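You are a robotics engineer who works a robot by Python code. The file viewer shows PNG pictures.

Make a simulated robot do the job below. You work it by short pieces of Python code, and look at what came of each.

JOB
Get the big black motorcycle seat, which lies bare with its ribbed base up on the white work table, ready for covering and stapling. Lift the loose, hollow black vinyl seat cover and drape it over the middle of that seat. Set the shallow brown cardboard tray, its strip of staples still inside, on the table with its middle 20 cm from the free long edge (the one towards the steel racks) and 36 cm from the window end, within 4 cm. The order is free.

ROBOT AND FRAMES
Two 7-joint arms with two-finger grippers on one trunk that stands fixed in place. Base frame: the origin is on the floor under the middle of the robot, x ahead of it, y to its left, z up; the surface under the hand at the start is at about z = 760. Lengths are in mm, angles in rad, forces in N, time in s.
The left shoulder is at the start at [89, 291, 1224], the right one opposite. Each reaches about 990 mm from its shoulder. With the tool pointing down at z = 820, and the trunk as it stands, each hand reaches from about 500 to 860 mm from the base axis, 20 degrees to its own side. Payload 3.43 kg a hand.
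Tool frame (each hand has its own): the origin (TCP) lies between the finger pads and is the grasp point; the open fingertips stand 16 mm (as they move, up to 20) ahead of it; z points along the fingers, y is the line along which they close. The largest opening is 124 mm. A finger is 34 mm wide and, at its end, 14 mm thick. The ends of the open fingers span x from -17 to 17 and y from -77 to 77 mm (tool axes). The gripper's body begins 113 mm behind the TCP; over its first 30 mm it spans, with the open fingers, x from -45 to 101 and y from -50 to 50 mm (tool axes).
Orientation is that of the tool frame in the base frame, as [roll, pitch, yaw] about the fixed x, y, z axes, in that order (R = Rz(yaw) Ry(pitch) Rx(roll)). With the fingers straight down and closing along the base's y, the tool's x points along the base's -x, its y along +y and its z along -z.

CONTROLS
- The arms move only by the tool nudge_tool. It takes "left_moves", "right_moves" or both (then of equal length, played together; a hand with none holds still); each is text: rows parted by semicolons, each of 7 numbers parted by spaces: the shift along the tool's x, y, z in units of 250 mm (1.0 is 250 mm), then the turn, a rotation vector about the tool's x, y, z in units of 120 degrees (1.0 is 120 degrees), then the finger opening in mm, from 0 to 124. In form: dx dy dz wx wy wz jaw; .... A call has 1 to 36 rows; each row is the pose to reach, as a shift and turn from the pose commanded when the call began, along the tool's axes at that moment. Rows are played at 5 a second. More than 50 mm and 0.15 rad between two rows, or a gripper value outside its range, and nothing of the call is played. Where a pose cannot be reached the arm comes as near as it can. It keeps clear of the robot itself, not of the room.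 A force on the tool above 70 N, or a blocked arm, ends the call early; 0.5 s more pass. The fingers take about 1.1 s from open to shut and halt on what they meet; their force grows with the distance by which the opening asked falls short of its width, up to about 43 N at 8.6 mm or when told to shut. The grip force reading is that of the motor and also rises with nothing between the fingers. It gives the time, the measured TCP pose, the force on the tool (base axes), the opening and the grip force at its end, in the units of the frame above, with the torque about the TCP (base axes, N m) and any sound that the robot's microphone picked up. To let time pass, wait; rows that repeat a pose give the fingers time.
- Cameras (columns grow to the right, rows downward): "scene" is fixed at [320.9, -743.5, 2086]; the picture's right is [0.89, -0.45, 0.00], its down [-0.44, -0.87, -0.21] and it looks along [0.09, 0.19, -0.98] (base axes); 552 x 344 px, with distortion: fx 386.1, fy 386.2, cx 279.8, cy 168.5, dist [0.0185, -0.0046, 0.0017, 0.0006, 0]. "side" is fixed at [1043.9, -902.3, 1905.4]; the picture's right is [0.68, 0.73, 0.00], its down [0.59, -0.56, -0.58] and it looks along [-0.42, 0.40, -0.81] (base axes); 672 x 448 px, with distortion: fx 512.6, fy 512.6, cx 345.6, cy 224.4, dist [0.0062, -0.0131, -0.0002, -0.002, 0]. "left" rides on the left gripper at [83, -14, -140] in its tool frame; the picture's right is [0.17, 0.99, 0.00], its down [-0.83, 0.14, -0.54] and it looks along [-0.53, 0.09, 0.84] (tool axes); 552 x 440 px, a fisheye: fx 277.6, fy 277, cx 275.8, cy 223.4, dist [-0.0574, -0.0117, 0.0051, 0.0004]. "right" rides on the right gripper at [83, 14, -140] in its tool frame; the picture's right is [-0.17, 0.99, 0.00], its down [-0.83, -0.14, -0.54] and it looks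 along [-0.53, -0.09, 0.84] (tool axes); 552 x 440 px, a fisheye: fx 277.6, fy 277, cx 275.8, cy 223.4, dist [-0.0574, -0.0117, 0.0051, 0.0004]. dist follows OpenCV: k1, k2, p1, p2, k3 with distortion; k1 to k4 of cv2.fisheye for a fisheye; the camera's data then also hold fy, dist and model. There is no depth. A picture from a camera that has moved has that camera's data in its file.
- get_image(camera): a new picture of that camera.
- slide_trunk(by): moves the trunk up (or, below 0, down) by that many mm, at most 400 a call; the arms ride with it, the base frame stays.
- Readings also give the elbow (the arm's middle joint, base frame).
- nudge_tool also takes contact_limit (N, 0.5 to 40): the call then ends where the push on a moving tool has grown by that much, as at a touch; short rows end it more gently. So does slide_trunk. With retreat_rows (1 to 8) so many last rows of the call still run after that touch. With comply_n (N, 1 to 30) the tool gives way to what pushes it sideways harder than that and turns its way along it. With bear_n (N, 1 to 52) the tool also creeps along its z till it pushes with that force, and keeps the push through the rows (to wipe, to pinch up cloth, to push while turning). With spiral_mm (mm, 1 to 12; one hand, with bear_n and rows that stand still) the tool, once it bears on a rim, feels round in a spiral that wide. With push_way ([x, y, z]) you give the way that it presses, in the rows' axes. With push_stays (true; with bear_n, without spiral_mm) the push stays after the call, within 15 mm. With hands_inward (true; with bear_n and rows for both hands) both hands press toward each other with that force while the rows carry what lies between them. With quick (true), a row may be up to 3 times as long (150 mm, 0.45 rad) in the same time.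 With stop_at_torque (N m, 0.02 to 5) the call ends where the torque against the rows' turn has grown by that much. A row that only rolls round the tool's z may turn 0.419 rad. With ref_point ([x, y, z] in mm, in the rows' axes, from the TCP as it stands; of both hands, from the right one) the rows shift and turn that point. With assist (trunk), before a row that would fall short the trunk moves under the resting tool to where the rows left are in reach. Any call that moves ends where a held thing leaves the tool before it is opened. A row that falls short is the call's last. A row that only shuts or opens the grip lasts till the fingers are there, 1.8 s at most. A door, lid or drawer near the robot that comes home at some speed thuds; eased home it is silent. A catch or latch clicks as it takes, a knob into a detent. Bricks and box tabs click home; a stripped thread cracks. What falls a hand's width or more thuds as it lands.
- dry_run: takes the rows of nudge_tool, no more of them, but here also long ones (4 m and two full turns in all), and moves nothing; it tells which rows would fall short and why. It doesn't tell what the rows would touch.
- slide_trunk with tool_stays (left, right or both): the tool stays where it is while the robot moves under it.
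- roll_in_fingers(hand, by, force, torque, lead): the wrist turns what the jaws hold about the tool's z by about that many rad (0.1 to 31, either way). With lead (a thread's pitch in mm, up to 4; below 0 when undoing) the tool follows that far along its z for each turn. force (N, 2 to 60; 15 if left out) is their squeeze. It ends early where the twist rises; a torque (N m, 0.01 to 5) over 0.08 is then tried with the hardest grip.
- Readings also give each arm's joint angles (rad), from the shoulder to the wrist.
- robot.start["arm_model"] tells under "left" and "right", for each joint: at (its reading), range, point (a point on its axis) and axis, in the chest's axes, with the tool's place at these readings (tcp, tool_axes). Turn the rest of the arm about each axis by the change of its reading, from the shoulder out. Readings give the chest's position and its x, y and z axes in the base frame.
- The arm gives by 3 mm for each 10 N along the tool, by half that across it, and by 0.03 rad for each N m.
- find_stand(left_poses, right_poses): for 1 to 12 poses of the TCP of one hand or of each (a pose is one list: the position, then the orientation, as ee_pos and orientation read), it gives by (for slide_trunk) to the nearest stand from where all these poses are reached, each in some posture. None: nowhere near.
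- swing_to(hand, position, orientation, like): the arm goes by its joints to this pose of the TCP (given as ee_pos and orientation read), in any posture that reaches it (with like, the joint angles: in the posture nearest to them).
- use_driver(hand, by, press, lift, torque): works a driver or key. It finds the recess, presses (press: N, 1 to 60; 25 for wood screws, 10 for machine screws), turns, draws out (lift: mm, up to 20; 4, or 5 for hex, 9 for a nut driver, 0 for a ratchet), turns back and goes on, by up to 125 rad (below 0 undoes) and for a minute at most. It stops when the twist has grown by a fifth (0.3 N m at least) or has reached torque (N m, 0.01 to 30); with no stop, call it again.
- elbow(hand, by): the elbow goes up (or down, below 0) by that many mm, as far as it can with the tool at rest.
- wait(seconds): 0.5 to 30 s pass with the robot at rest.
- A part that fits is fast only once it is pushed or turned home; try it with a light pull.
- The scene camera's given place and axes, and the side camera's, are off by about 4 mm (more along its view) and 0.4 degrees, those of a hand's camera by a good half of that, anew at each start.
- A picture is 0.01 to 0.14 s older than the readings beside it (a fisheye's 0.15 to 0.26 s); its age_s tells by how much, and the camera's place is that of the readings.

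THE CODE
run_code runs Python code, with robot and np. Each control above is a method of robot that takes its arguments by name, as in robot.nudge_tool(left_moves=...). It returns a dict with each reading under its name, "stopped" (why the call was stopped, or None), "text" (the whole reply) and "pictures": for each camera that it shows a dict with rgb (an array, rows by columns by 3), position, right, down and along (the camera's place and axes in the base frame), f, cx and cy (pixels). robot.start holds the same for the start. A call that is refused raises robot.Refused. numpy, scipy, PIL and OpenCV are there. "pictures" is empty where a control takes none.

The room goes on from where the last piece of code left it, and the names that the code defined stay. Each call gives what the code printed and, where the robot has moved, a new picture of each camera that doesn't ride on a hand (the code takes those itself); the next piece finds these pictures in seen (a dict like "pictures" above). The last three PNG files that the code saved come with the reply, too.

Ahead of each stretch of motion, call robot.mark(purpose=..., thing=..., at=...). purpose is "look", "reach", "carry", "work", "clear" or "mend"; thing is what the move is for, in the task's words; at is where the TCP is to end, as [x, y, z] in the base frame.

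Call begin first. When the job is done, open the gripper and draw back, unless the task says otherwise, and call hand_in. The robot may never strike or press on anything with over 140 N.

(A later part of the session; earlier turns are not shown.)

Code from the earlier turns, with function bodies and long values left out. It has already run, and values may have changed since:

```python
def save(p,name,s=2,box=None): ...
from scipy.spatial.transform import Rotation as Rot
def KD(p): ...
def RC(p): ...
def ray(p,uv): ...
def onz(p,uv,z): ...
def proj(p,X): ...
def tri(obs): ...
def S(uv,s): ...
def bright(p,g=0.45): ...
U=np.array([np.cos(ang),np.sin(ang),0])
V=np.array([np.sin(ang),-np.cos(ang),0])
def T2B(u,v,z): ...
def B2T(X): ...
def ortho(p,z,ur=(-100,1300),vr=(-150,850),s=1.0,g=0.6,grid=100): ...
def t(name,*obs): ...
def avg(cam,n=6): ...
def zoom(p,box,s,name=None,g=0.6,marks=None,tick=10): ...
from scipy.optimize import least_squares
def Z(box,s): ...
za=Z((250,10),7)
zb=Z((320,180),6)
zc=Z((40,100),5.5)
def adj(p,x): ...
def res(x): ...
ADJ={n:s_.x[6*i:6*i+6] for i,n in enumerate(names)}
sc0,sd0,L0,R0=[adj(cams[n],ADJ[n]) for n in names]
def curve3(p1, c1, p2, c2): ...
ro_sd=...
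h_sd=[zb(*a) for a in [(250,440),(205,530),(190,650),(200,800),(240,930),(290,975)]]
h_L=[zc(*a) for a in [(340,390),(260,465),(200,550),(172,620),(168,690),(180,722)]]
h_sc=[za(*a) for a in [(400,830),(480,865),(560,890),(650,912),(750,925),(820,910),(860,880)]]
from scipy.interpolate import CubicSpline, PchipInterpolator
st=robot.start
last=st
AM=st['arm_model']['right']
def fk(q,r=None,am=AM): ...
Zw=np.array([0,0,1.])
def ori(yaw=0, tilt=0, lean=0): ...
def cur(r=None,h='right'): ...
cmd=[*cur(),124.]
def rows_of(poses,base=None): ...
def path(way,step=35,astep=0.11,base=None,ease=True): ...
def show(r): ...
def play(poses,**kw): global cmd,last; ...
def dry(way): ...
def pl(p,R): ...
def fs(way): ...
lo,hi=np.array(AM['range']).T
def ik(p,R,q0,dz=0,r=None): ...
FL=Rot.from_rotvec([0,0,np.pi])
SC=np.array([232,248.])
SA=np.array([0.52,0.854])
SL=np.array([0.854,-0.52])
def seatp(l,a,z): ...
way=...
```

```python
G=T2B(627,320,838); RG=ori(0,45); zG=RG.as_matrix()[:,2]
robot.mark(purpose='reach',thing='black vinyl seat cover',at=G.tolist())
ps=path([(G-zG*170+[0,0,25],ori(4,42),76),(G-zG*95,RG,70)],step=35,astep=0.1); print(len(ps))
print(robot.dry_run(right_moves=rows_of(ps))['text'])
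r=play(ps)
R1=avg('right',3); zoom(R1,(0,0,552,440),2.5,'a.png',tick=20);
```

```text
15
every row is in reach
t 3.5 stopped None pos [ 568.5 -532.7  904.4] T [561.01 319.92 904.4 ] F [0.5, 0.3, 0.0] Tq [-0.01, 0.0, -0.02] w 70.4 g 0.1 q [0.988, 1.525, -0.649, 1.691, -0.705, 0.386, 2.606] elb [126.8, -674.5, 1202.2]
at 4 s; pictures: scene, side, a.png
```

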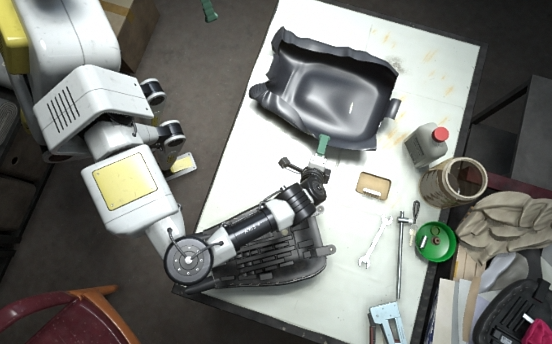

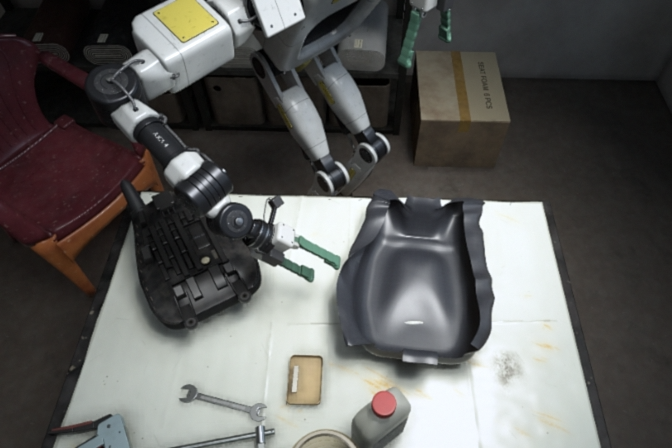

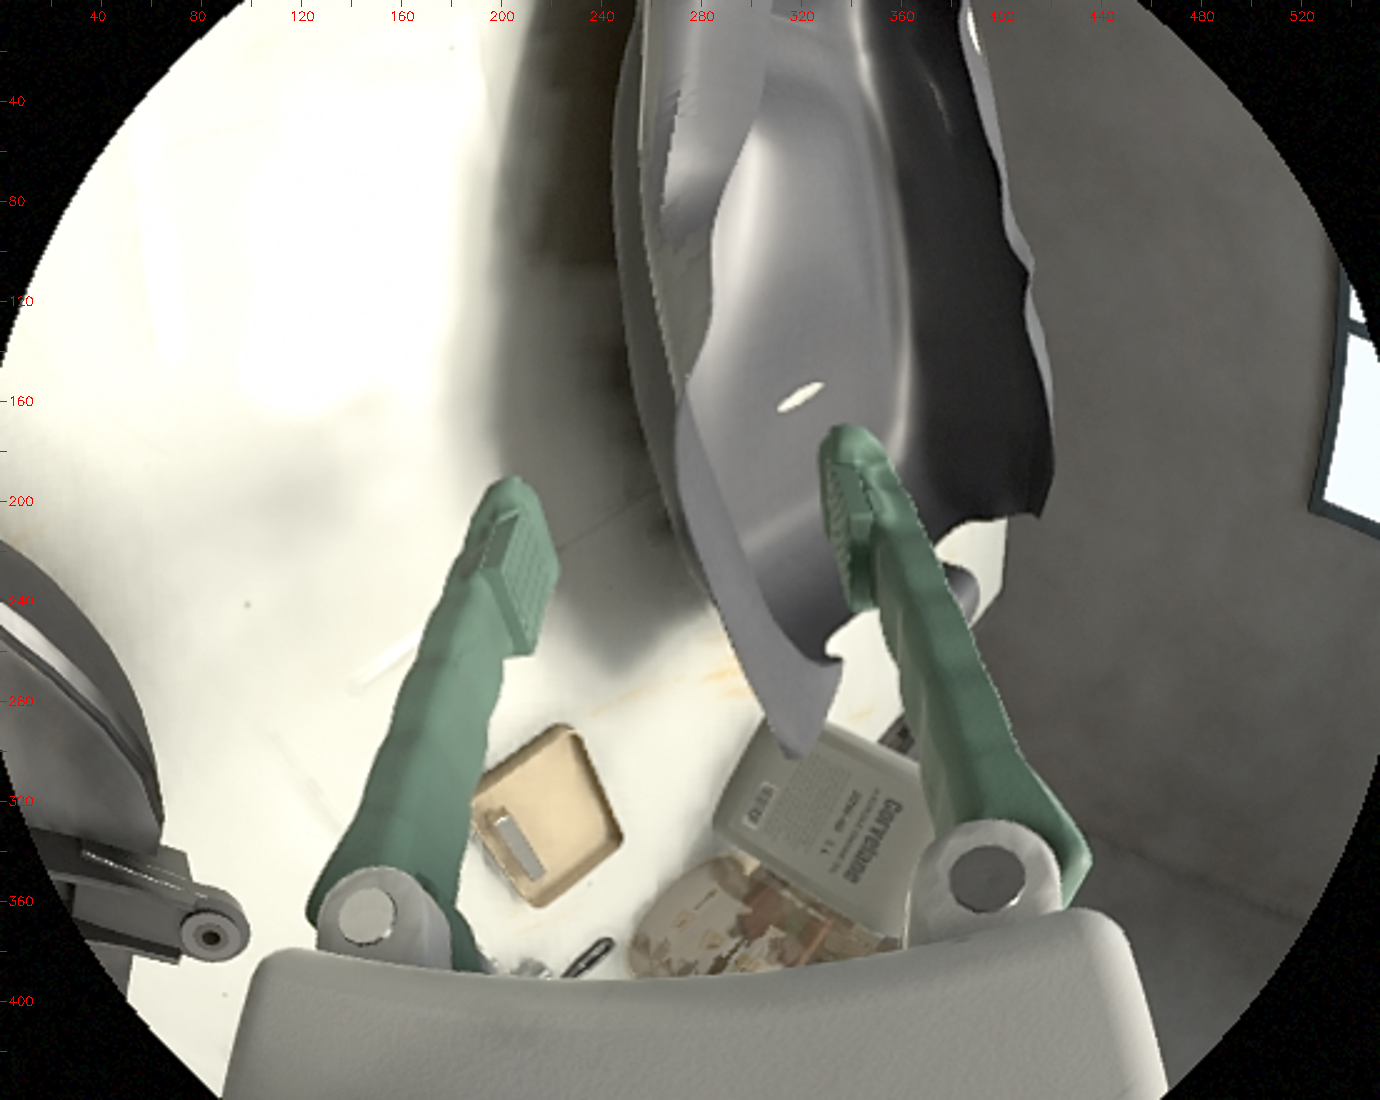

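```python
z1=Z((0,0),2.5)
e_R=[z1(*a) for a in [(770,50),(750,130),(715,220),(712,320),(688,380),(677,450),(682,530),(715,610),(790,758)]]
print(curve3(sd0,ro_sd[5:],R1,e_R))
t('corner',(R1,z1(793,759)),(sd0,zb(168,994)),(sc0,za(883,984)))
t('mark',(R1,z1(800,397)),(sd0,zb(563,855)),(sc0,za(708,686)))
print('window dir',ray(R1,z1(1350,420))@np.c_[U,V,Zw])
zoom(R1,(170,60,400,320),4,'a.png',marks=[G,T2B(602,301,861),T2B(596,345,865),T2B(597,400,872),T2B(629,340,840)]);
```

```text
[[616.84 276.59 867.5    0.3 ]
 [602.02 303.03 865.     0.24]
 [595.02 342.35 859.5    0.15]
 [597.33 399.64 872.     0.18]
 [608.1  454.6  879.5    0.21]
 [623.93 490.08 866.     1.06]]
corner [ 735.41 -610.29  866.73] [624.77 492.59 866.73] [array([-0.9,  1.5]), array([0. , 0.3]), array([-0.4, -0.7])]
mark [ 770.17 -423.42  761.96] [781.11 384.48 761.96] [array([-0.3,  0.4]), array([ 0.3, -0.4]), array([0. , 0.1])]
window dir [0.94 0.26 0.21]
at 4 s; pictures: a.png
```

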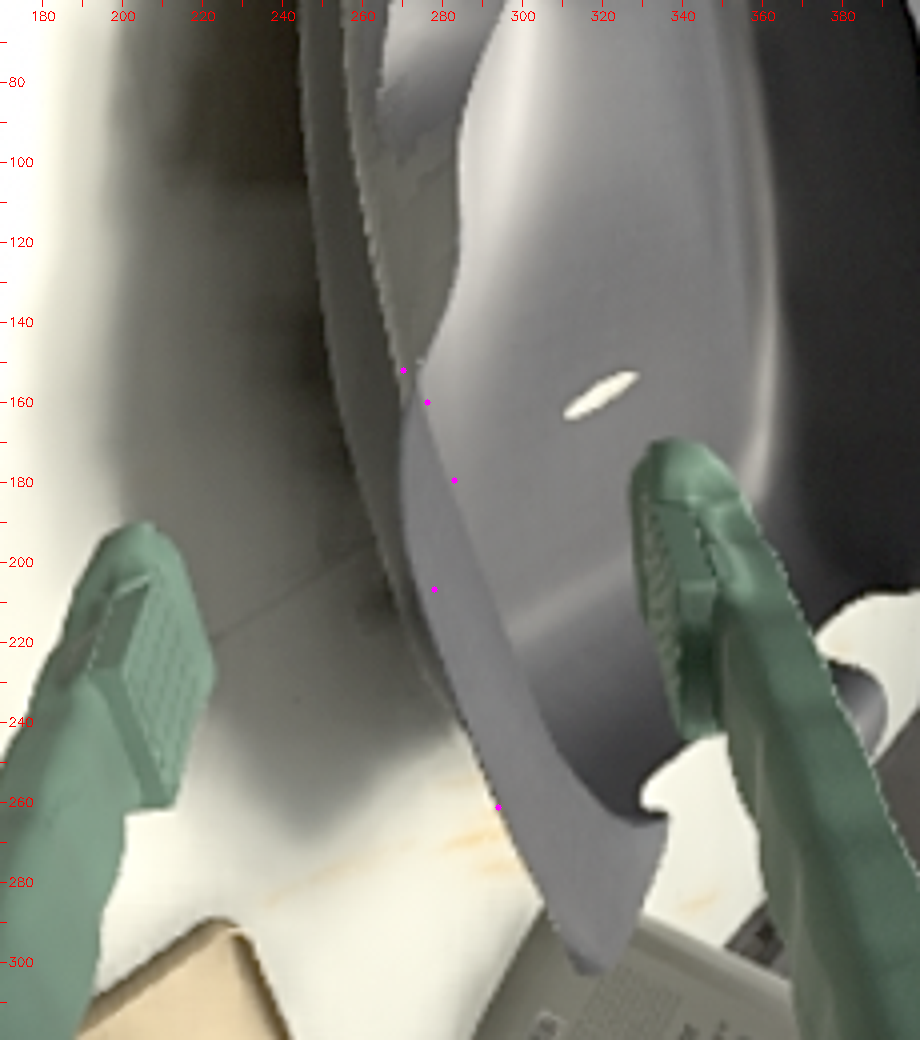

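```python
G2=G-zG*4
ps=path([(G2,RG,56)],step=25)+[(G2,RG,0)]
r=play(ps)
R2=avg('right',2); zoom(R2,(0,0,552,440),2,'a.png',tick=20)
s2=avg('side',2); zoom(s2,(280,170,510,380),4,'b.png');
```

```text
t 6.0 stopped None pos [ 612.9 -490.   840.4] T [622.6  320.91 840.4 ] F [0.4, 0.8, 0.2] Tq [-0.01, 0.0, 0.0] w 1.1 g 45.6 q [1.061, 1.279, -0.67, 1.578, -0.798, 0.225, 2.499] elb [175.5, -655.9, 1123.3]
at 7 s; pictures: scene, side, a.png, b.png
```

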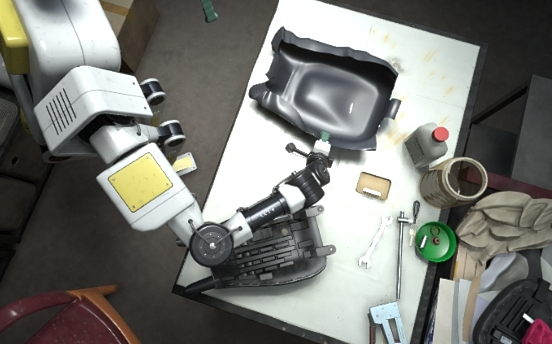

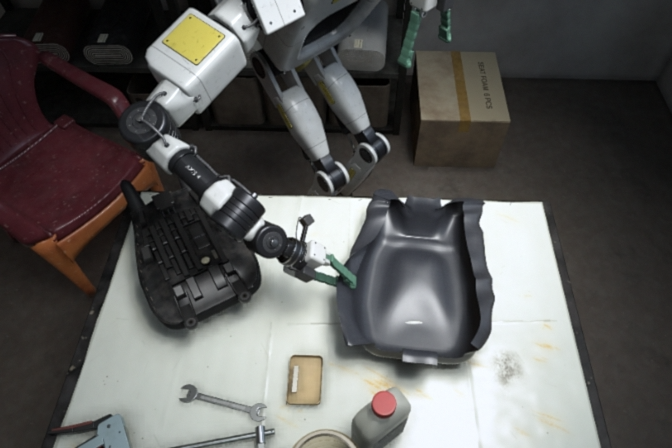

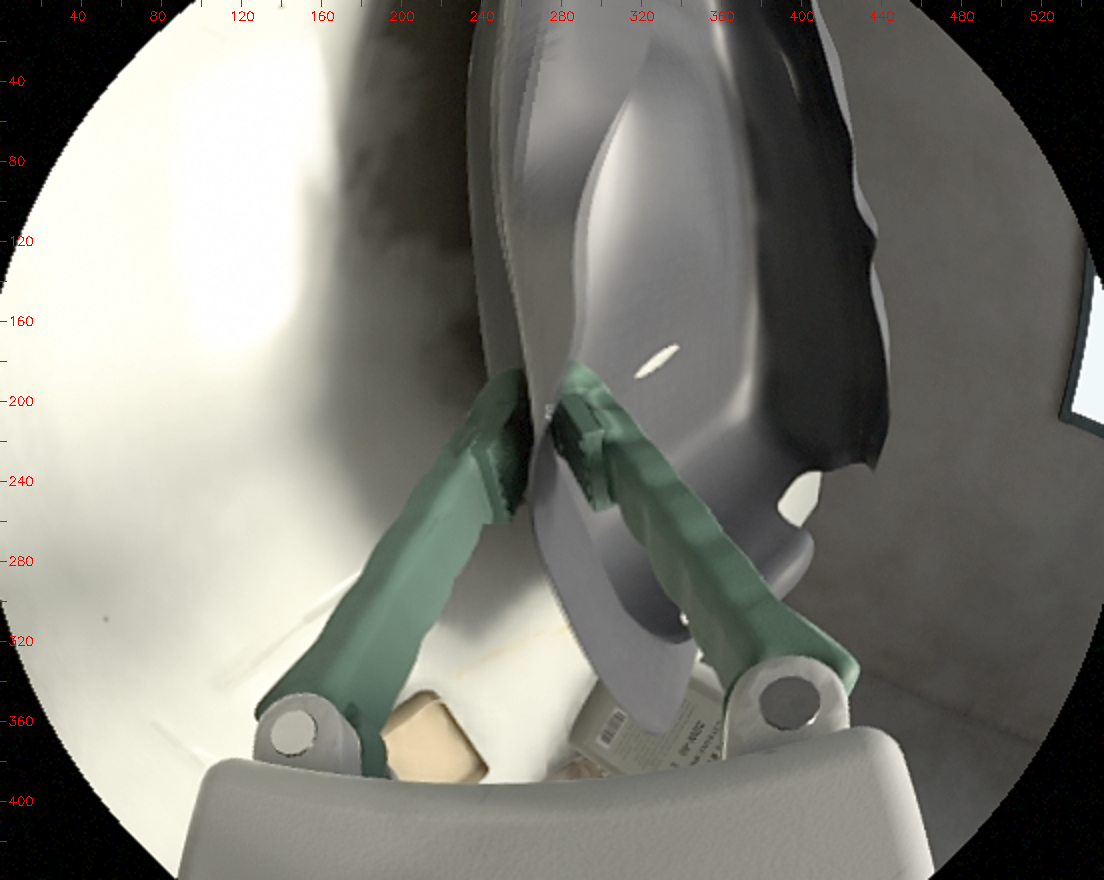

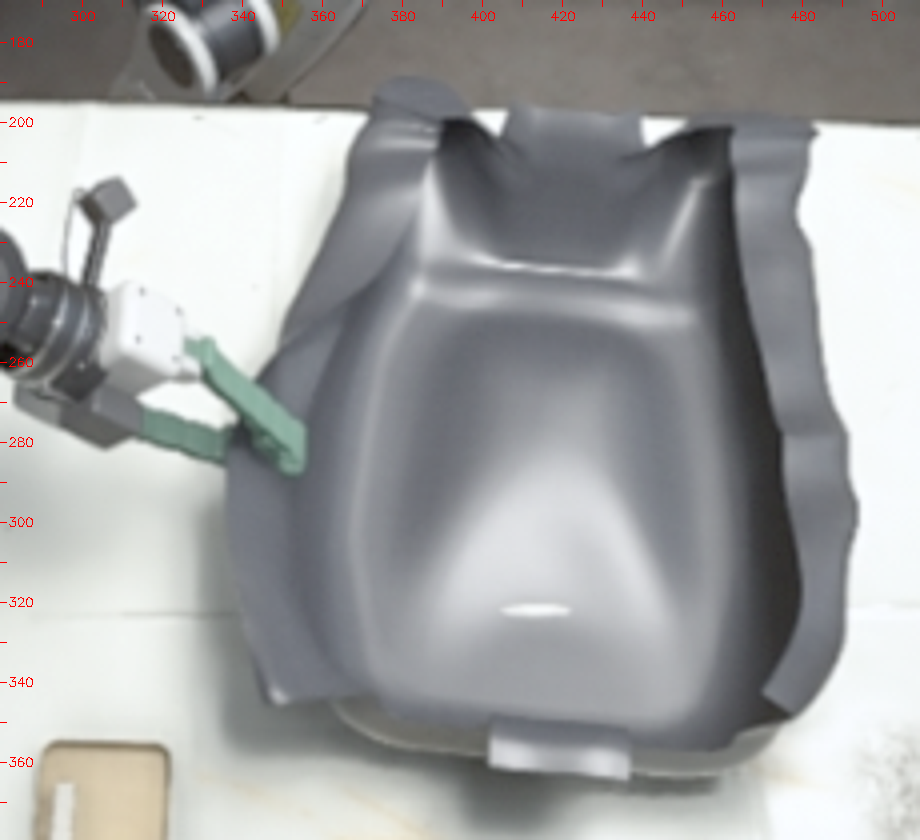

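```python
robot.mark(purpose='carry',thing='black vinyl seat cover',at=seatp(150,15,920).tolist())
ps=path([(T2B(640,300,1010),ori(0,35),0)],step=25)
r=play(ps)
R2=avg('right',2); zoom(R2,(0,0,552,440),2,'a.png',tick=20)
s2=avg('side',2); zoom(s2,(260,130,530,400),4,'b.png');
s3=avg('scene',2); zoom(s3,(220,0,450,200),4,'c.png');
```

```text
t 9.0 stopped None pos [ 610.3 -464.4 1010. ] T [ 638.79  300.91 1010.  ] F [-1.2, 2.0, -0.9] Tq [0.0, 0.02, -0.01] w 1.8 g 42.6 q [1.66, 1.265, -0.771, 1.719, -1.365, 0.133, 2.787] elb [220.8, -648.0, 1183.3]
at 10 s; pictures: scene, side, a.png, b.png, c.png
```

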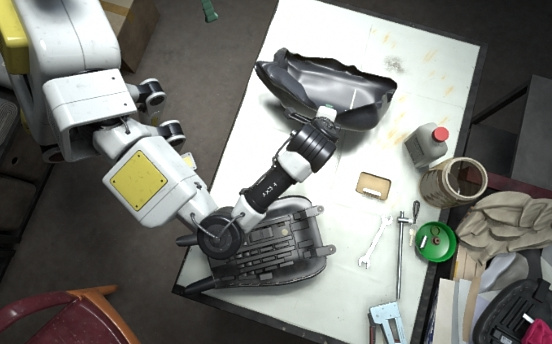

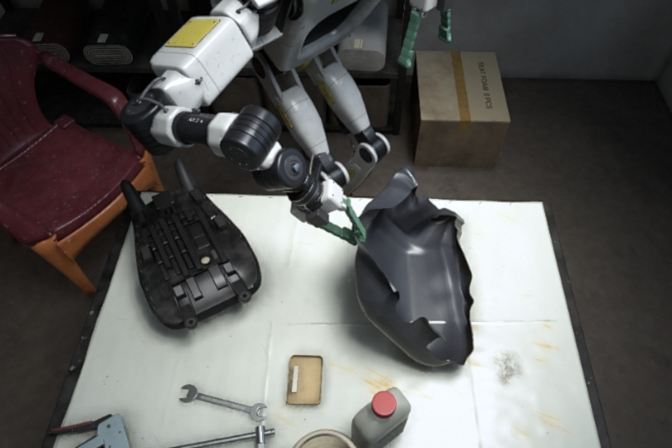

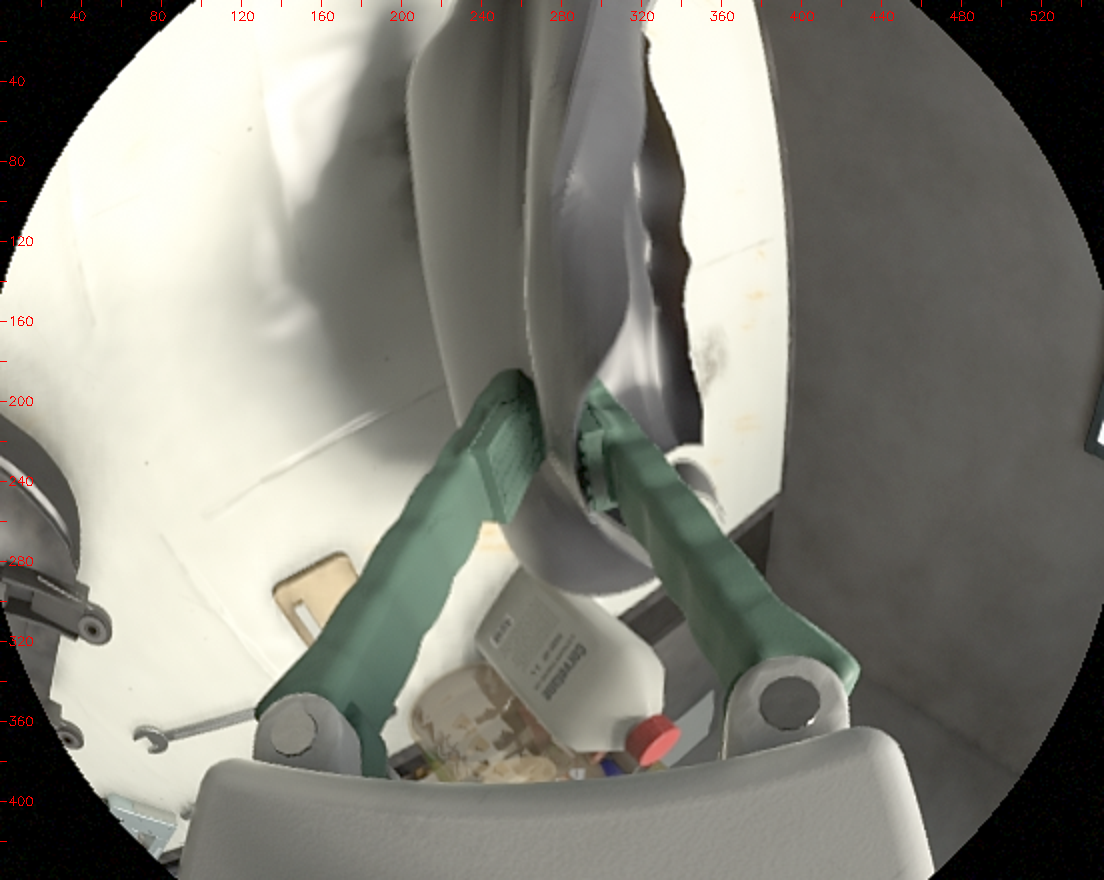

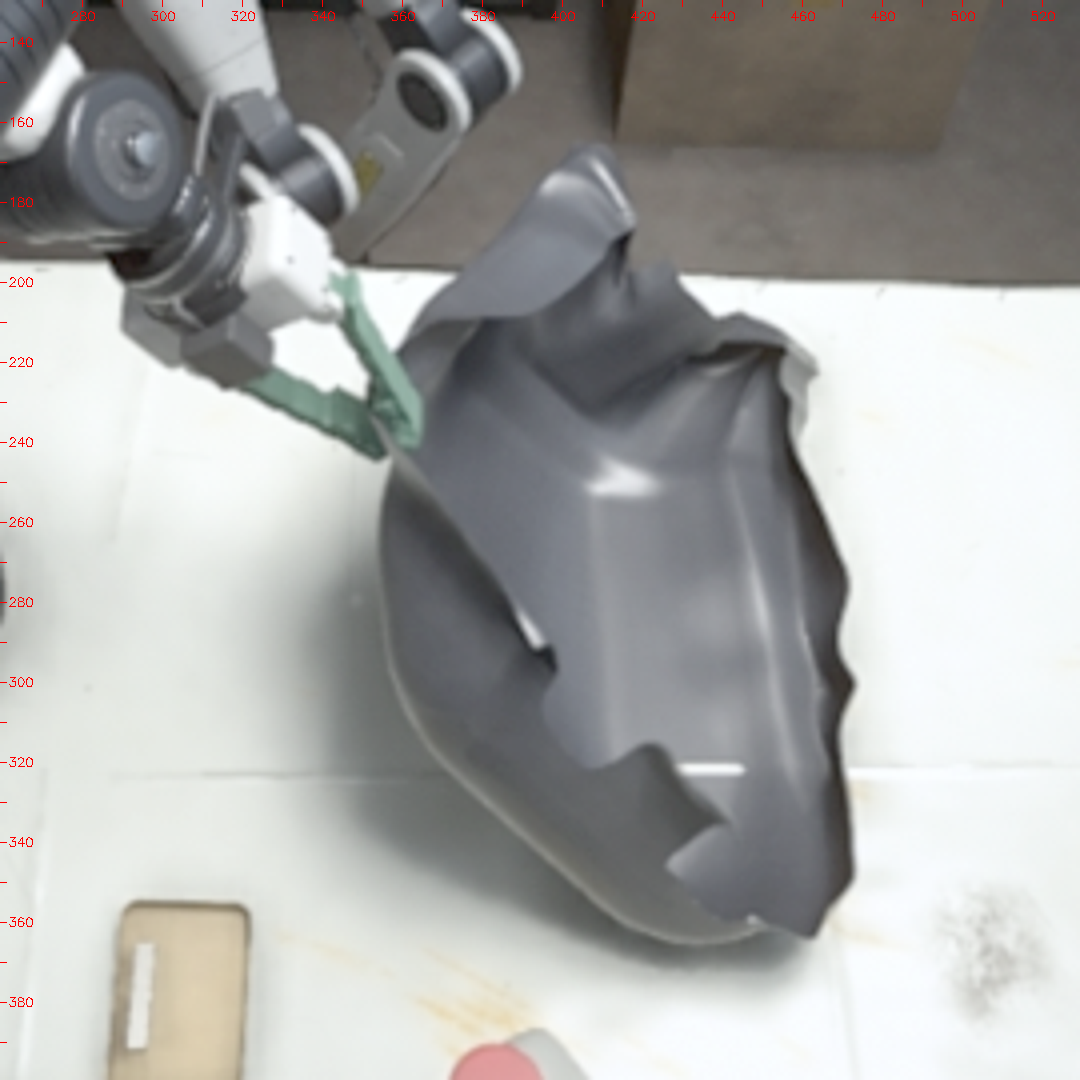

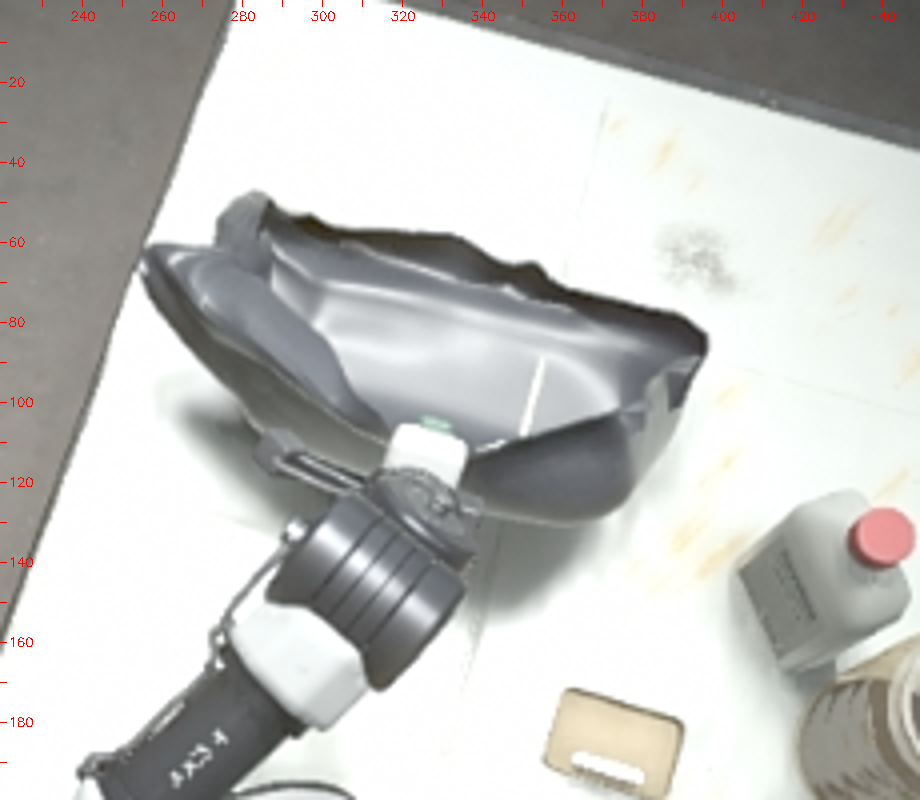

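```python
r=robot.slide_trunk(by=200); last=r; print(r['text']); cmd=[*cur(r),0]
R2=avg('right',2); L2=avg('left',2)
save(np.hstack([bright(L2,.6),bright(R2,.6)]),'a.png',1.6)
s2=avg('side',2); zoom(s2,(260,100,530,370),4,'b.png');
s3=avg('scene',2); zoom(s3,(220,0,450,200),4,'c.png');
```

```text
time: 15.3
left_ee_pos: [389.0, -69.9, 1463.0]
left_orientation: [3.141, 0.207, 3.142]
left_ft_force: [0.3, 0.0, -0.1]
left_torque: [-0.02, 0.02, -0.01]
left_gripper_width: 124.0
left_grasp_force: 0.1
left_joint angles: [2.817, -0.14, -1.82, 1.511, -1.223, 0.881, -3.014]
left_elbow: [198.8, 206.9, 1763.3]
right_ee_pos: [611.7, -463.4, 1205.7]
right_orientation: [2.537, -0.001, 2.355]
right_ft_force: [-0.7, 0.5, -0.3]
right_torque: [-0.07, 0.05, 0.01]
right_gripper_width: 1.8
right_grasp_force: 43.5
right_joint angles: [1.344, 1.04, -0.757, 1.379, -1.466, 0.019, 2.604]
right_elbow: [219.7, -613.9, 1373.0]
trunk travel left (down, up): [-579.0, 12.0]
chest position: [-1.5, 0.5, 1437.8]
chest axes: [[0.9858, 0.0001, -0.1677], [-0.0001, 1.0, 0.0004], [0.1677, -0.0004, 0.9858]]
the left hand was carried 39.0 mm aside
at 17 s; pictures: scene, side, a.png, b.png, c.png
```

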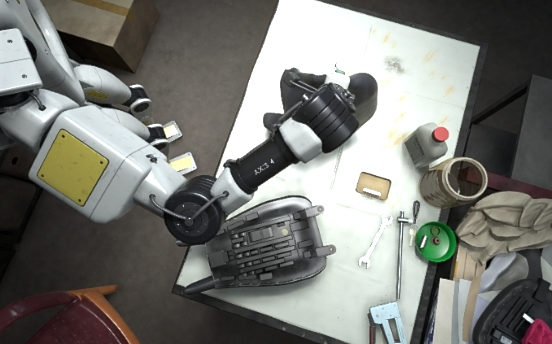

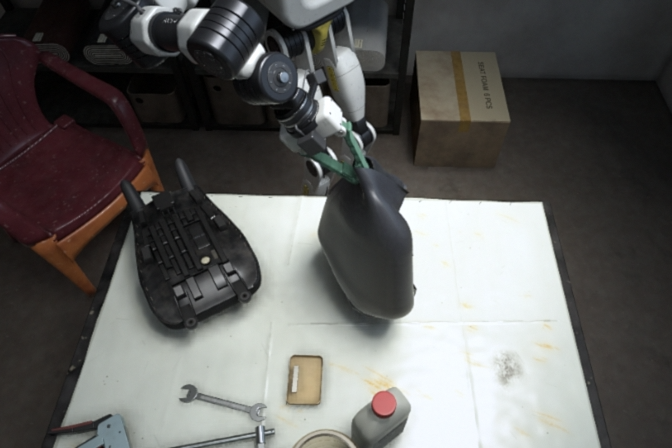

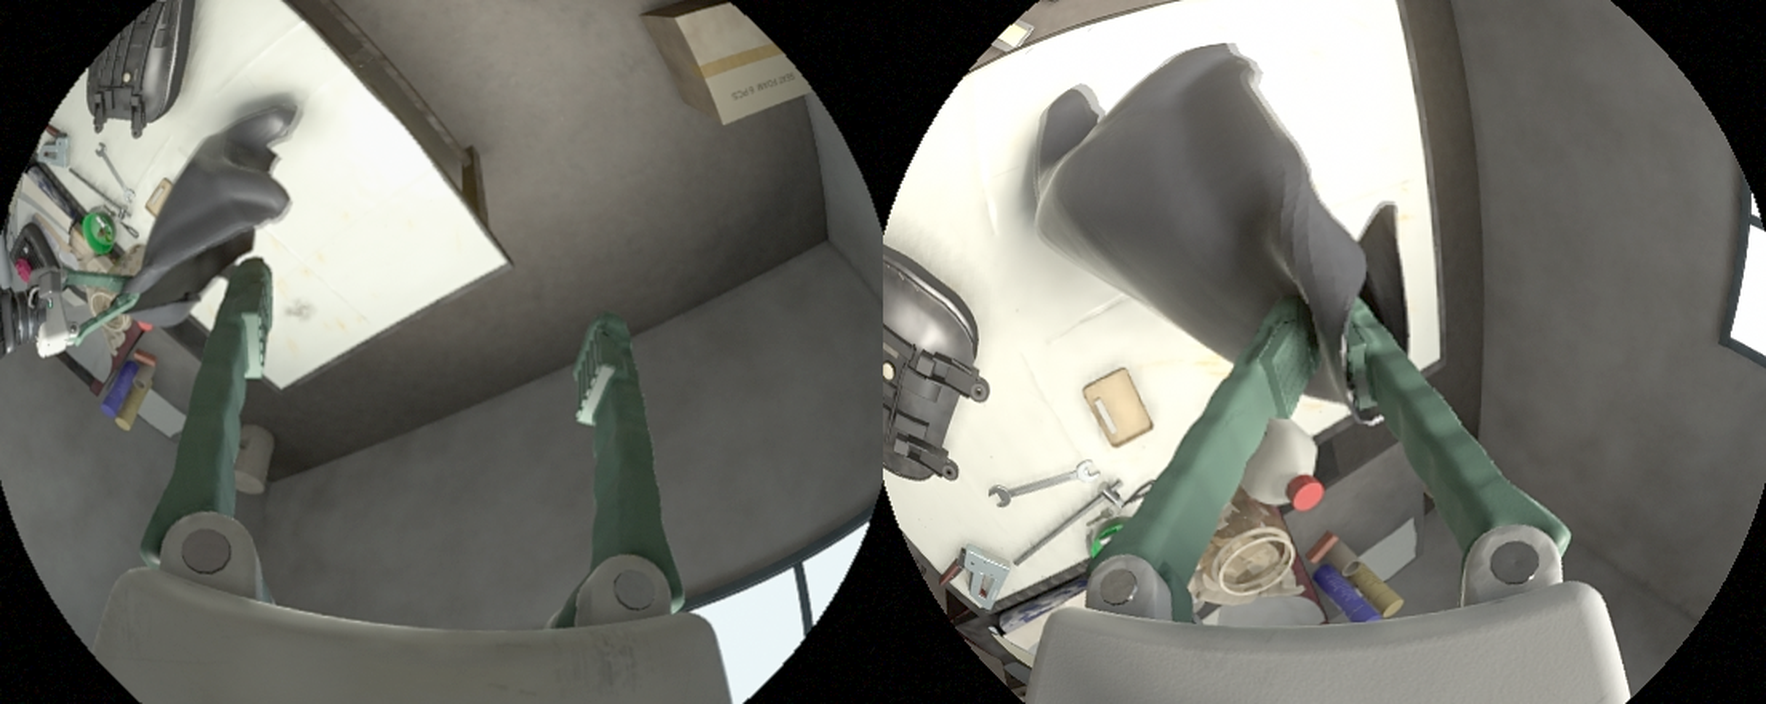

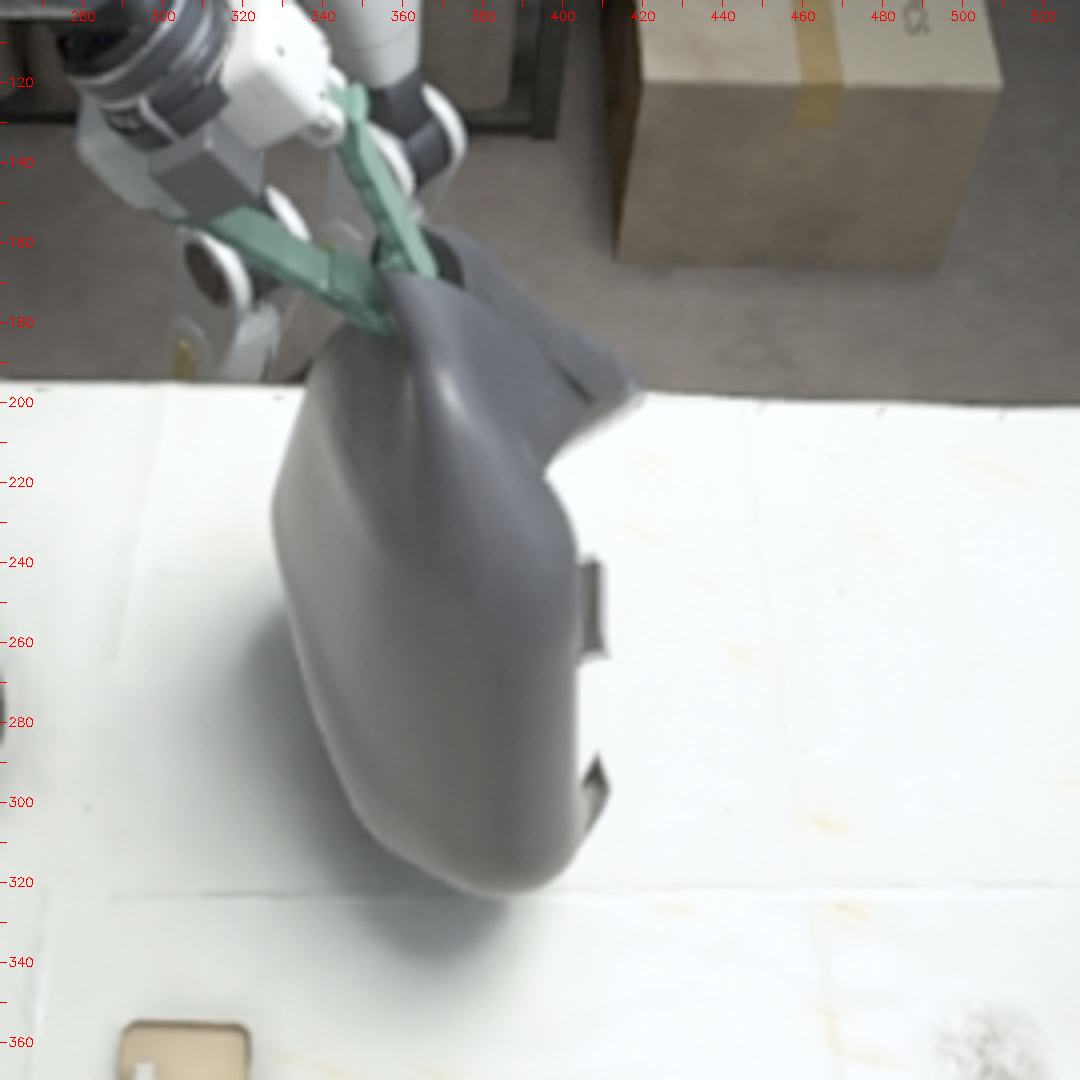

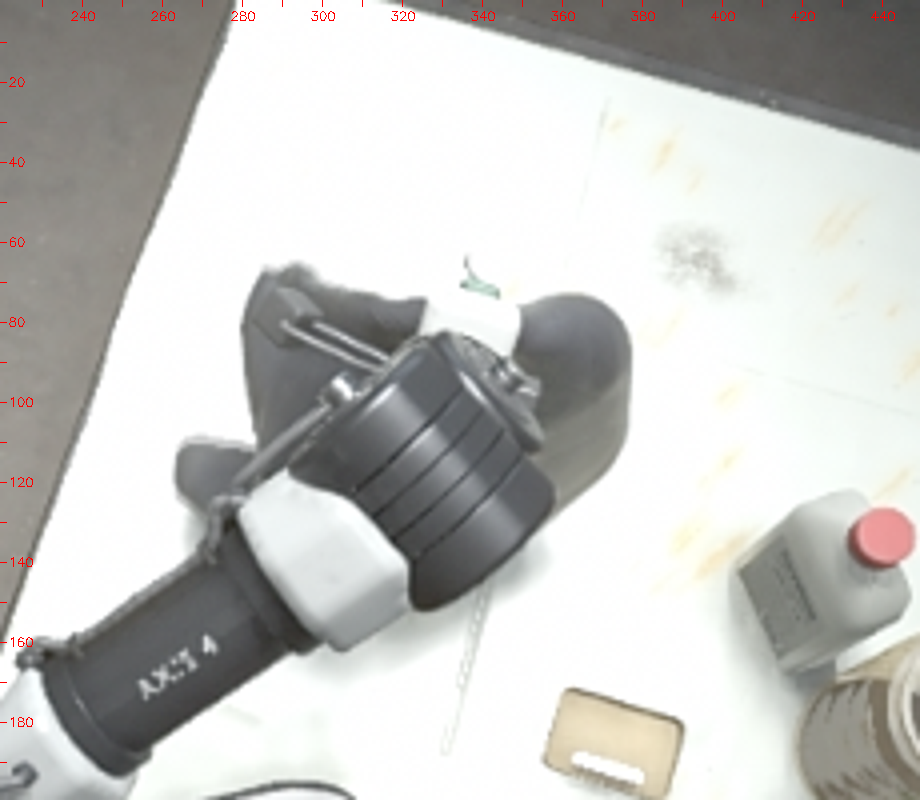

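```python
s2a=adj(s2,ADJ['sd']);s3a=adj(s3,ADJ['sc']);zs2=Z((260,100),4);zs3=Z((220,0),4)
t('low ear',(L2,S((292,103),1.6)),(R2,S((1083-883.2,86),1.6)),(s3a,zs3(177,455)))
t('high ear',(L2,S((290,200),1.6)),(R2,S((1232-883.2,45),1.6)),(s3a,zs3(268,266)),(s2a,zs2(640,385)))
t('low far corner',(s2a,zs2(609,788)),(R2,S((1395-883.2,204),1.6)),(L2,S((254,230),1.6)))
print(B2T(onz(s2a,zs2(510,897),800)),B2T(onz(s2a,zs2(510,897),850)))
way=[(T2B(560,300,1320),ori(8,33),0),(seatp(100,15,1350),ori(20,25),0),(seatp(-100,15,1350),ori(31,15),0),(seatp(-150,15,1330),ori(31,10),0),(seatp(-140,15,1240),ori(31,0),0),(seatp(-30,15,1170),ori(31,-20),0),(seatp(80,15,1070),ori(31,-35),0),(seatp(150,15,960),ori(31,-45),0),(seatp(170,15,900),ori(31,-50),0)]
dry(way)
q=np.array(last['right_joint angles'])
for p,R,j in way:
    q,e=ik(p,R,q); print(B2T(p),q,round(e,1),fk(q)[2][3].round())
```

```text
low ear [ 458.8  -340.14  846.64] [618.85 105.98 846.64] [array([0.3, 6. ]), array([-0.1, -4.9]), array([-1.8,  4.7])]
high ear [ 585.94 -275.39  969.41] [754.69 149.63 969.41] [array([8.2, 3.5]), array([11.7,  5.6]), array([0.8, 3.5]), array([-12.2,  -4.5])]
low far corner [ 742.88 -387.36  936.36] [787.15 339.67 936.36] [array([ 12.2, -27.8]), array([-59.4,  15.3]), array([ 0.1, 23.8])]
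[714.18 409.52 800.  ] [710.68 432.46 850.  ]
right hand would fall short: row 2, 3, 4, 5, 6, 7, 8, 9 (row 2: joint 1, 3, 5 at its end (1 is at the shoulder); short by 136.0 mm and 0.122 rad; no clear posture reaches the last pose from here; it does with the tool turned by [0.035, 0.157, -0.192] rad about the base axes; with assist the robot looks for a place from which the rows are in reach)
[ 560.  300. 1320.] [ 2.2   1.19 -1.7   1.35 -1.45  0.48  2.49] 0.0 [ 176. -635. 1507.]
[ 325.2   208.81 1350.  ] [ 0.5   2.05 -0.24  1.64 -1.44  0.86  2.06] 0.0 [  -7. -636. 1605.]
[ 154.4   312.81 1350.  ] [-0.14  2.33 -0.72  1.05 -0.87  1.4   1.57] 0.0 [ 116. -584. 1665.]
[ 111.7   338.81 1330.  ] [-0.22  2.27 -0.75  0.93 -0.8   1.37  1.56] 0.0 [ 128. -598. 1640.]
[ 120.24  333.61 1240.  ] [-0.06  2.23 -0.68  1.28 -0.78  0.86  1.74] 0.0 [  92. -608. 1641.]
[ 214.18  276.41 1170.  ] [-0.13  2.31 -0.47  1.89 -0.82  0.18  2.23] 0.0 [ 119. -584. 1664.]
[ 308.12  219.21 1070.  ] [-0.76  2.55 -0.06  2.06 -0.88 -0.12  2.87] 0.0 [ 292. -508. 1598.]
[367.9  182.81 960.  ] [-1.13  2.55  0.3   1.9  -1.11 -0.19  2.98] 47.8 [ 338. -499. 1491.]
[384.98 172.41 900.  ] [-1.13  2.55  0.25  1.92 -1.01 -0.22  2.98] 109.3 [ 338. -500. 1491.]
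at 19 s; pictures: scene, side
```

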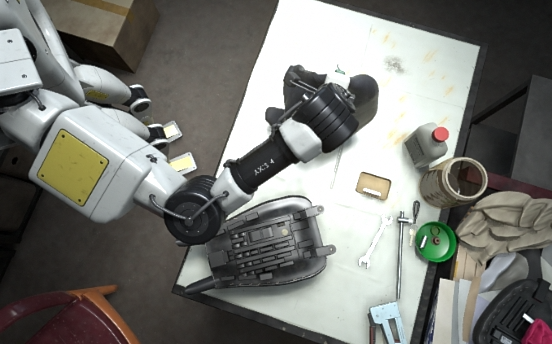

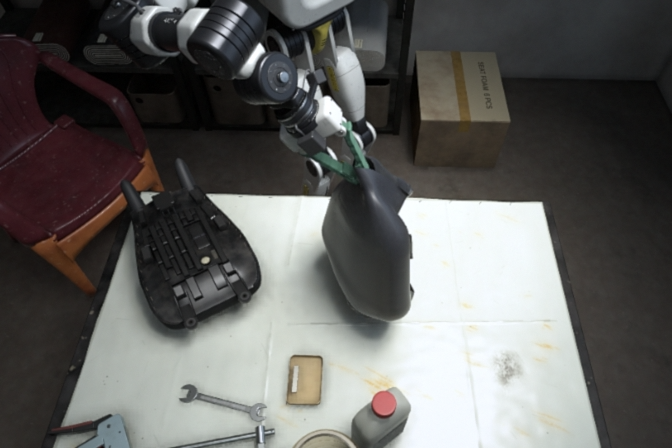

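```python
for tl,zc_ in [(45,1320),(60,1320),(50,1300)]:
  for le in [0,20]:
    way=[(T2B(560,300,zc_-30),ori(10,tl-5),0),(seatp(100,15,zc_),ori(28,tl),0),(seatp(-60,15,zc_),ori(31,tl-10),0),(seatp(-140,15,zc_-20),ori(31,20),0),(seatp(-140,15,1220),ori(31,0),0),(seatp(-30,15,1160),ori(31,-15,le/2),0),(seatp(80,15,1060),ori(31,-25,le),0),(seatp(150,15,960),ori(31,-30,le),0),(seatp(170,15,900),ori(31,-30,le),0)]
    print(tl,zc_,le);dry(way)
```

```text
45 1320 0
right hand would fall short: row 2, 3, 4, 5, 6, 7, 8 (row 2: joint 1, 3, 5 at its end (1 is at the shoulder); short by 117.0 mm and 0.14 rad; another posture of the arm reaches the last pose; with assist the robot looks for a place from which the rows are in reach)
45 1320 20
right hand would fall short: row 2, 3, 4, 5, 6, 7, 8 (row 2: joint 1, 3, 5 at its end (1 is at the shoulder); short by 117.0 mm and 0.14 rad; another posture of the arm reaches the last pose; with assist the robot looks for a place from which the rows are in reach)
60 1320 0
right hand would fall short: row 2, 3, 4, 9 (row 2: joint 5 at its end (1 is at the shoulder); short by 114.0 mm and 0.14 rad; another posture of the arm reaches the last pose; with assist the robot looks for a place from which the rows are in reach)
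60 1320 20
right hand would fall short: row 2, 3, 4, 8, 9 (row 2: joint 5 at its end (1 is at the shoulder); short by 114.0 mm and 0.14 rad; another posture of the arm reaches the last pose; with assist the robot looks for a place from which the rows are in reach)
50 1300 0
right hand would fall short: row 2, 3, 4, 5, 6, 7, 8 (row 2: joint 1, 3, 5 at its end (1 is at the shoulder); short by 110.0 mm and 0.14 rad; another posture of the arm reaches the last pose; with assist the robot looks for a place from which the rows are in reach)
50 1300 20
right hand would fall short: row 2, 3, 4, 5, 6, 7, 8 (row 2: joint 1, 3, 5 at its end (1 is at the shoulder); short by 110.0 mm and 0.14 rad; another posture of the arm reaches the last pose; with assist the robot looks for a place from which the rows are in reach)
at 19 s; pictures: scene, side
```

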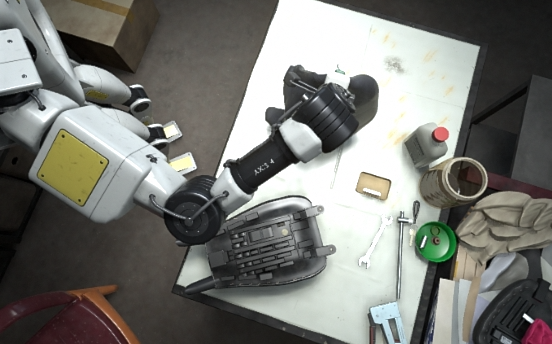

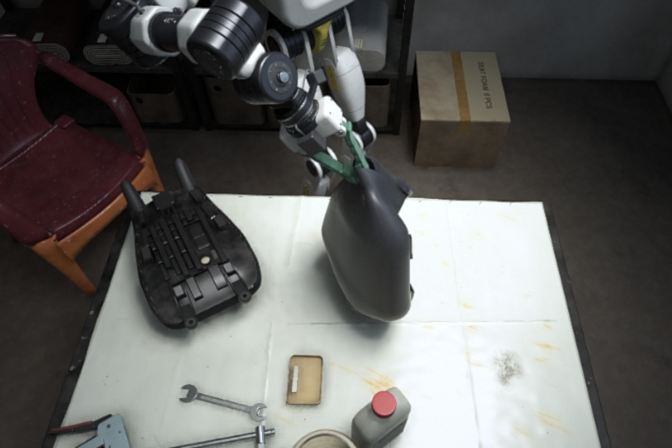

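```python
def plan(poses,q0,wo=None,marg=0.3):
    n=len(poses); wo=np.ones(n) if wo is None else wo
    from scipy.sparse import lil_matrix
    def f(x):
        Q=x.reshape(n,7); r=[]
        for i,(p,R,j) in enumerate(poses):
            a,b,_=fk(Q[i]); prev=Q[i-1] if i else q0
            r.append(np.r_[(a-p)/15,wo[i]*Rot.from_matrix(b@R.as_matrix().T).as_rotvec(),4*(Q[i]-prev),min(i+1,4)*1.5*(np.maximum(0,lo+marg-Q[i])+np.maximum(0,Q[i]-hi+marg))])
        return np.concatenate(r)
    Sp=lil_matrix((20*n,7*n))
    for i in range(n): Sp[20*i:20*i+20,max(0,7*i-7):7*i+7]=1
    return f,Sp
q0=np.array(last['right_joint angles'])
way=[(T2B(570,295,1300),ori(8,33),0),(seatp(130,25,1335),ori(22,28),0),(seatp(-60,20,1335),ori(31,18),0),(seatp(-160,15,1315),ori(31,10),0)]
ps=path(way,step=40,ease=False); n=len(ps); print(n)
qe,_=ik(*ps[-1][:2],np.array([0.2,2.2,-.7,1,-.9,1.2,1.6]))
wo=np.ones(n)*2; wo[-1]=15;wo[-2]=5
f,Sp=plan(ps,q0,wo)
s=least_squares(f,np.linspace(q0,qe,n+1)[1:].ravel(),jac_sparsity=Sp,max_nfev=60,x_scale='jac'); Q=s.x.reshape(n,7)
def desc(R):
    M=Rot.from_matrix(np.c_[U,-V,Zw]); e=(M.inv()*R*ori().inv()*M).as_euler('ZYX',degrees=True); return np.array([e[0],-e[1],-e[2]])
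pp=[]
for q,a0 in zip(Q,ps):
    a,b,pts=fk(q); pp.append((a0[0],Rot.from_matrix(b),0)); print(B2T(a).round(),desc(pp[-1][1]).round(),q,pts[3].round())
dry(pp)
```

```text
17
[ 620.  302. 1244.] [ 3. 41.  3.] [ 1.3   1.16 -0.71  1.48 -1.38  0.13  2.59] [ 185. -635. 1383.]
[ 598.  300. 1277.] [ 8. 46.  8.] [ 1.25  1.27 -0.66  1.57 -1.29  0.23  2.58] [ 147. -652. 1395.]
[ 572.  295. 1298.] [12. 48. 11.] [ 1.19  1.37 -0.61  1.63 -1.22  0.32  2.56] [ 114. -664. 1406.]
[ 543.  285. 1308.] [15. 48. 13.] [ 1.11  1.46 -0.56  1.67 -1.18  0.4   2.53] [  83. -671. 1421.]
[ 508.  267. 1317.] [18. 47. 13.] [ 1.03  1.56 -0.51  1.71 -1.17  0.5   2.5 ] [  51. -675. 1443.]
[ 470.  245. 1324.] [21. 44. 12.] [ 0.94  1.68 -0.46  1.75 -1.17  0.61  2.45] [  19. -674. 1474.]
[ 431.  225. 1329.] [22. 41. 10.] [ 0.84  1.81 -0.43  1.77 -1.17  0.72  2.39] [  -7. -668. 1512.]
[ 395.  208. 1333.] [23. 37.  7.] [ 0.75  1.93 -0.42  1.77 -1.17  0.82  2.31] [ -23. -656. 1552.]
[ 364.  202. 1335.] [24. 34.  4.] [ 0.64  2.03 -0.43  1.75 -1.15  0.91  2.22] [ -28. -641. 1588.]
[ 337.  207. 1335.] [25. 31.  3.] [ 0.54  2.11 -0.45  1.7  -1.11  0.98  2.13] [ -23. -628. 1618.]
[ 306.  223. 1335.] [25. 29.  3.] [ 0.44  2.18 -0.49  1.62 -1.07  1.04  2.03] [ -10. -614. 1643.]
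[ 272.  244. 1335.] [26. 26.  3.] [ 0.34  2.24 -0.55  1.52 -1.02  1.09  1.93] [   8. -604. 1660.]
[ 237.  268. 1335.] [27. 22.  4.] [ 0.24  2.27 -0.6   1.41 -0.97  1.14  1.84] [  28. -597. 1669.]
[ 202.  290. 1335.] [28. 19.  4.] [ 0.14  2.28 -0.65  1.3  -0.91  1.19  1.77] [  49. -594. 1670.]
[ 169.  309. 1333.] [29. 16.  4.] [ 0.05  2.29 -0.7   1.19 -0.85  1.24  1.71] [  72. -594. 1667.]
[ 136.  326. 1325.] [30. 12.  3.] [-0.07  2.28 -0.74  1.09 -0.79  1.27  1.66] [  96. -596. 1657.]
[ 105.  340. 1314.] [31.  9.  1.] [-0.16  2.26 -0.77  1.   -0.74  1.29  1.63] [ 113. -602. 1642.]
every row is in reach
at 19 s; pictures: scene, side
```

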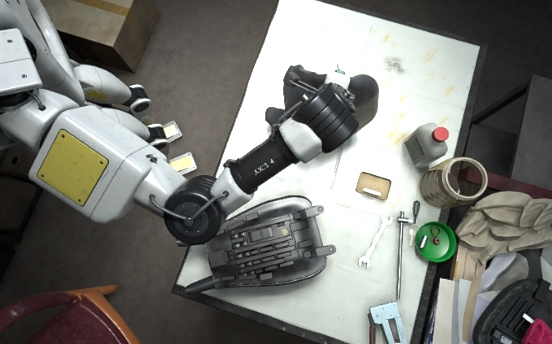

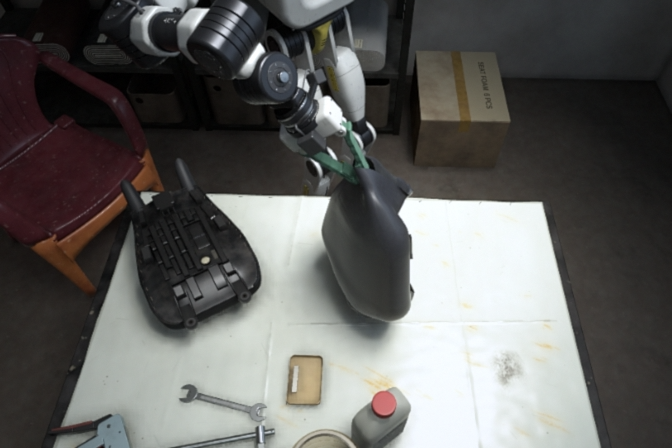

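```python
for tl,le in [(-30,0),(-30,15),(-40,0),(-40,-15),(-20,0)]:
    tail=[(seatp(-150,15,1220),ori(31,0),0),(seatp(-30,15,1160),ori(31,tl*.5,le/2),0),(seatp(80,15,1060),ori(31,tl*.85,le),0),(seatp(150,15,960),ori(31,tl,le),0),(seatp(170,15,900),ori(31,tl,le),0)]
    print(tl,le);dry(pp+tail)
carry=path(pp,step=30,astep=0.085); print(len(carry)); dry(carry)
```

```text
-30 0
right hand would fall short: row 22 (row 22: joint 1, 2, 7 at its end (1 is at the shoulder); short by 42.0 mm and 0.0 rad; another posture of the arm reaches the last pose; with assist the robot looks for a place from which the rows are in reach)
-30 15
right hand would fall short: row 22 (row 22: joint 1, 7 at its end (1 is at the shoulder); short by 62.0 mm and 0.0 rad; another posture of the arm reaches the last pose; with assist the robot looks for a place from which the rows are in reach)
-40 0
right hand would fall short: row 21, 22 (row 21: joint 1, 7 at its end (1 is at the shoulder); short by 30.0 mm and 0.035 rad; another posture of the arm reaches the last pose; with assist the robot looks for a place from which the rows are in reach)
-40 -15
right hand would fall short: row 21, 22 (row 21: joint 1, 2 at its end (1 is at the shoulder); short by 38.0 mm and 0.035 rad; another posture of the arm reaches the last pose; with assist the robot looks for a place from which the rows are in reach)
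-20 0
right hand would fall short: row 22 (row 22: joint 1, 2 at its end (1 is at the shoulder); short by 3.0 mm and 0.0 rad; another posture of the arm reaches the last pose; with assist the robot looks for a place from which the rows are in reach)
24
every row is in reach
at 19 s; pictures: scene, side
```

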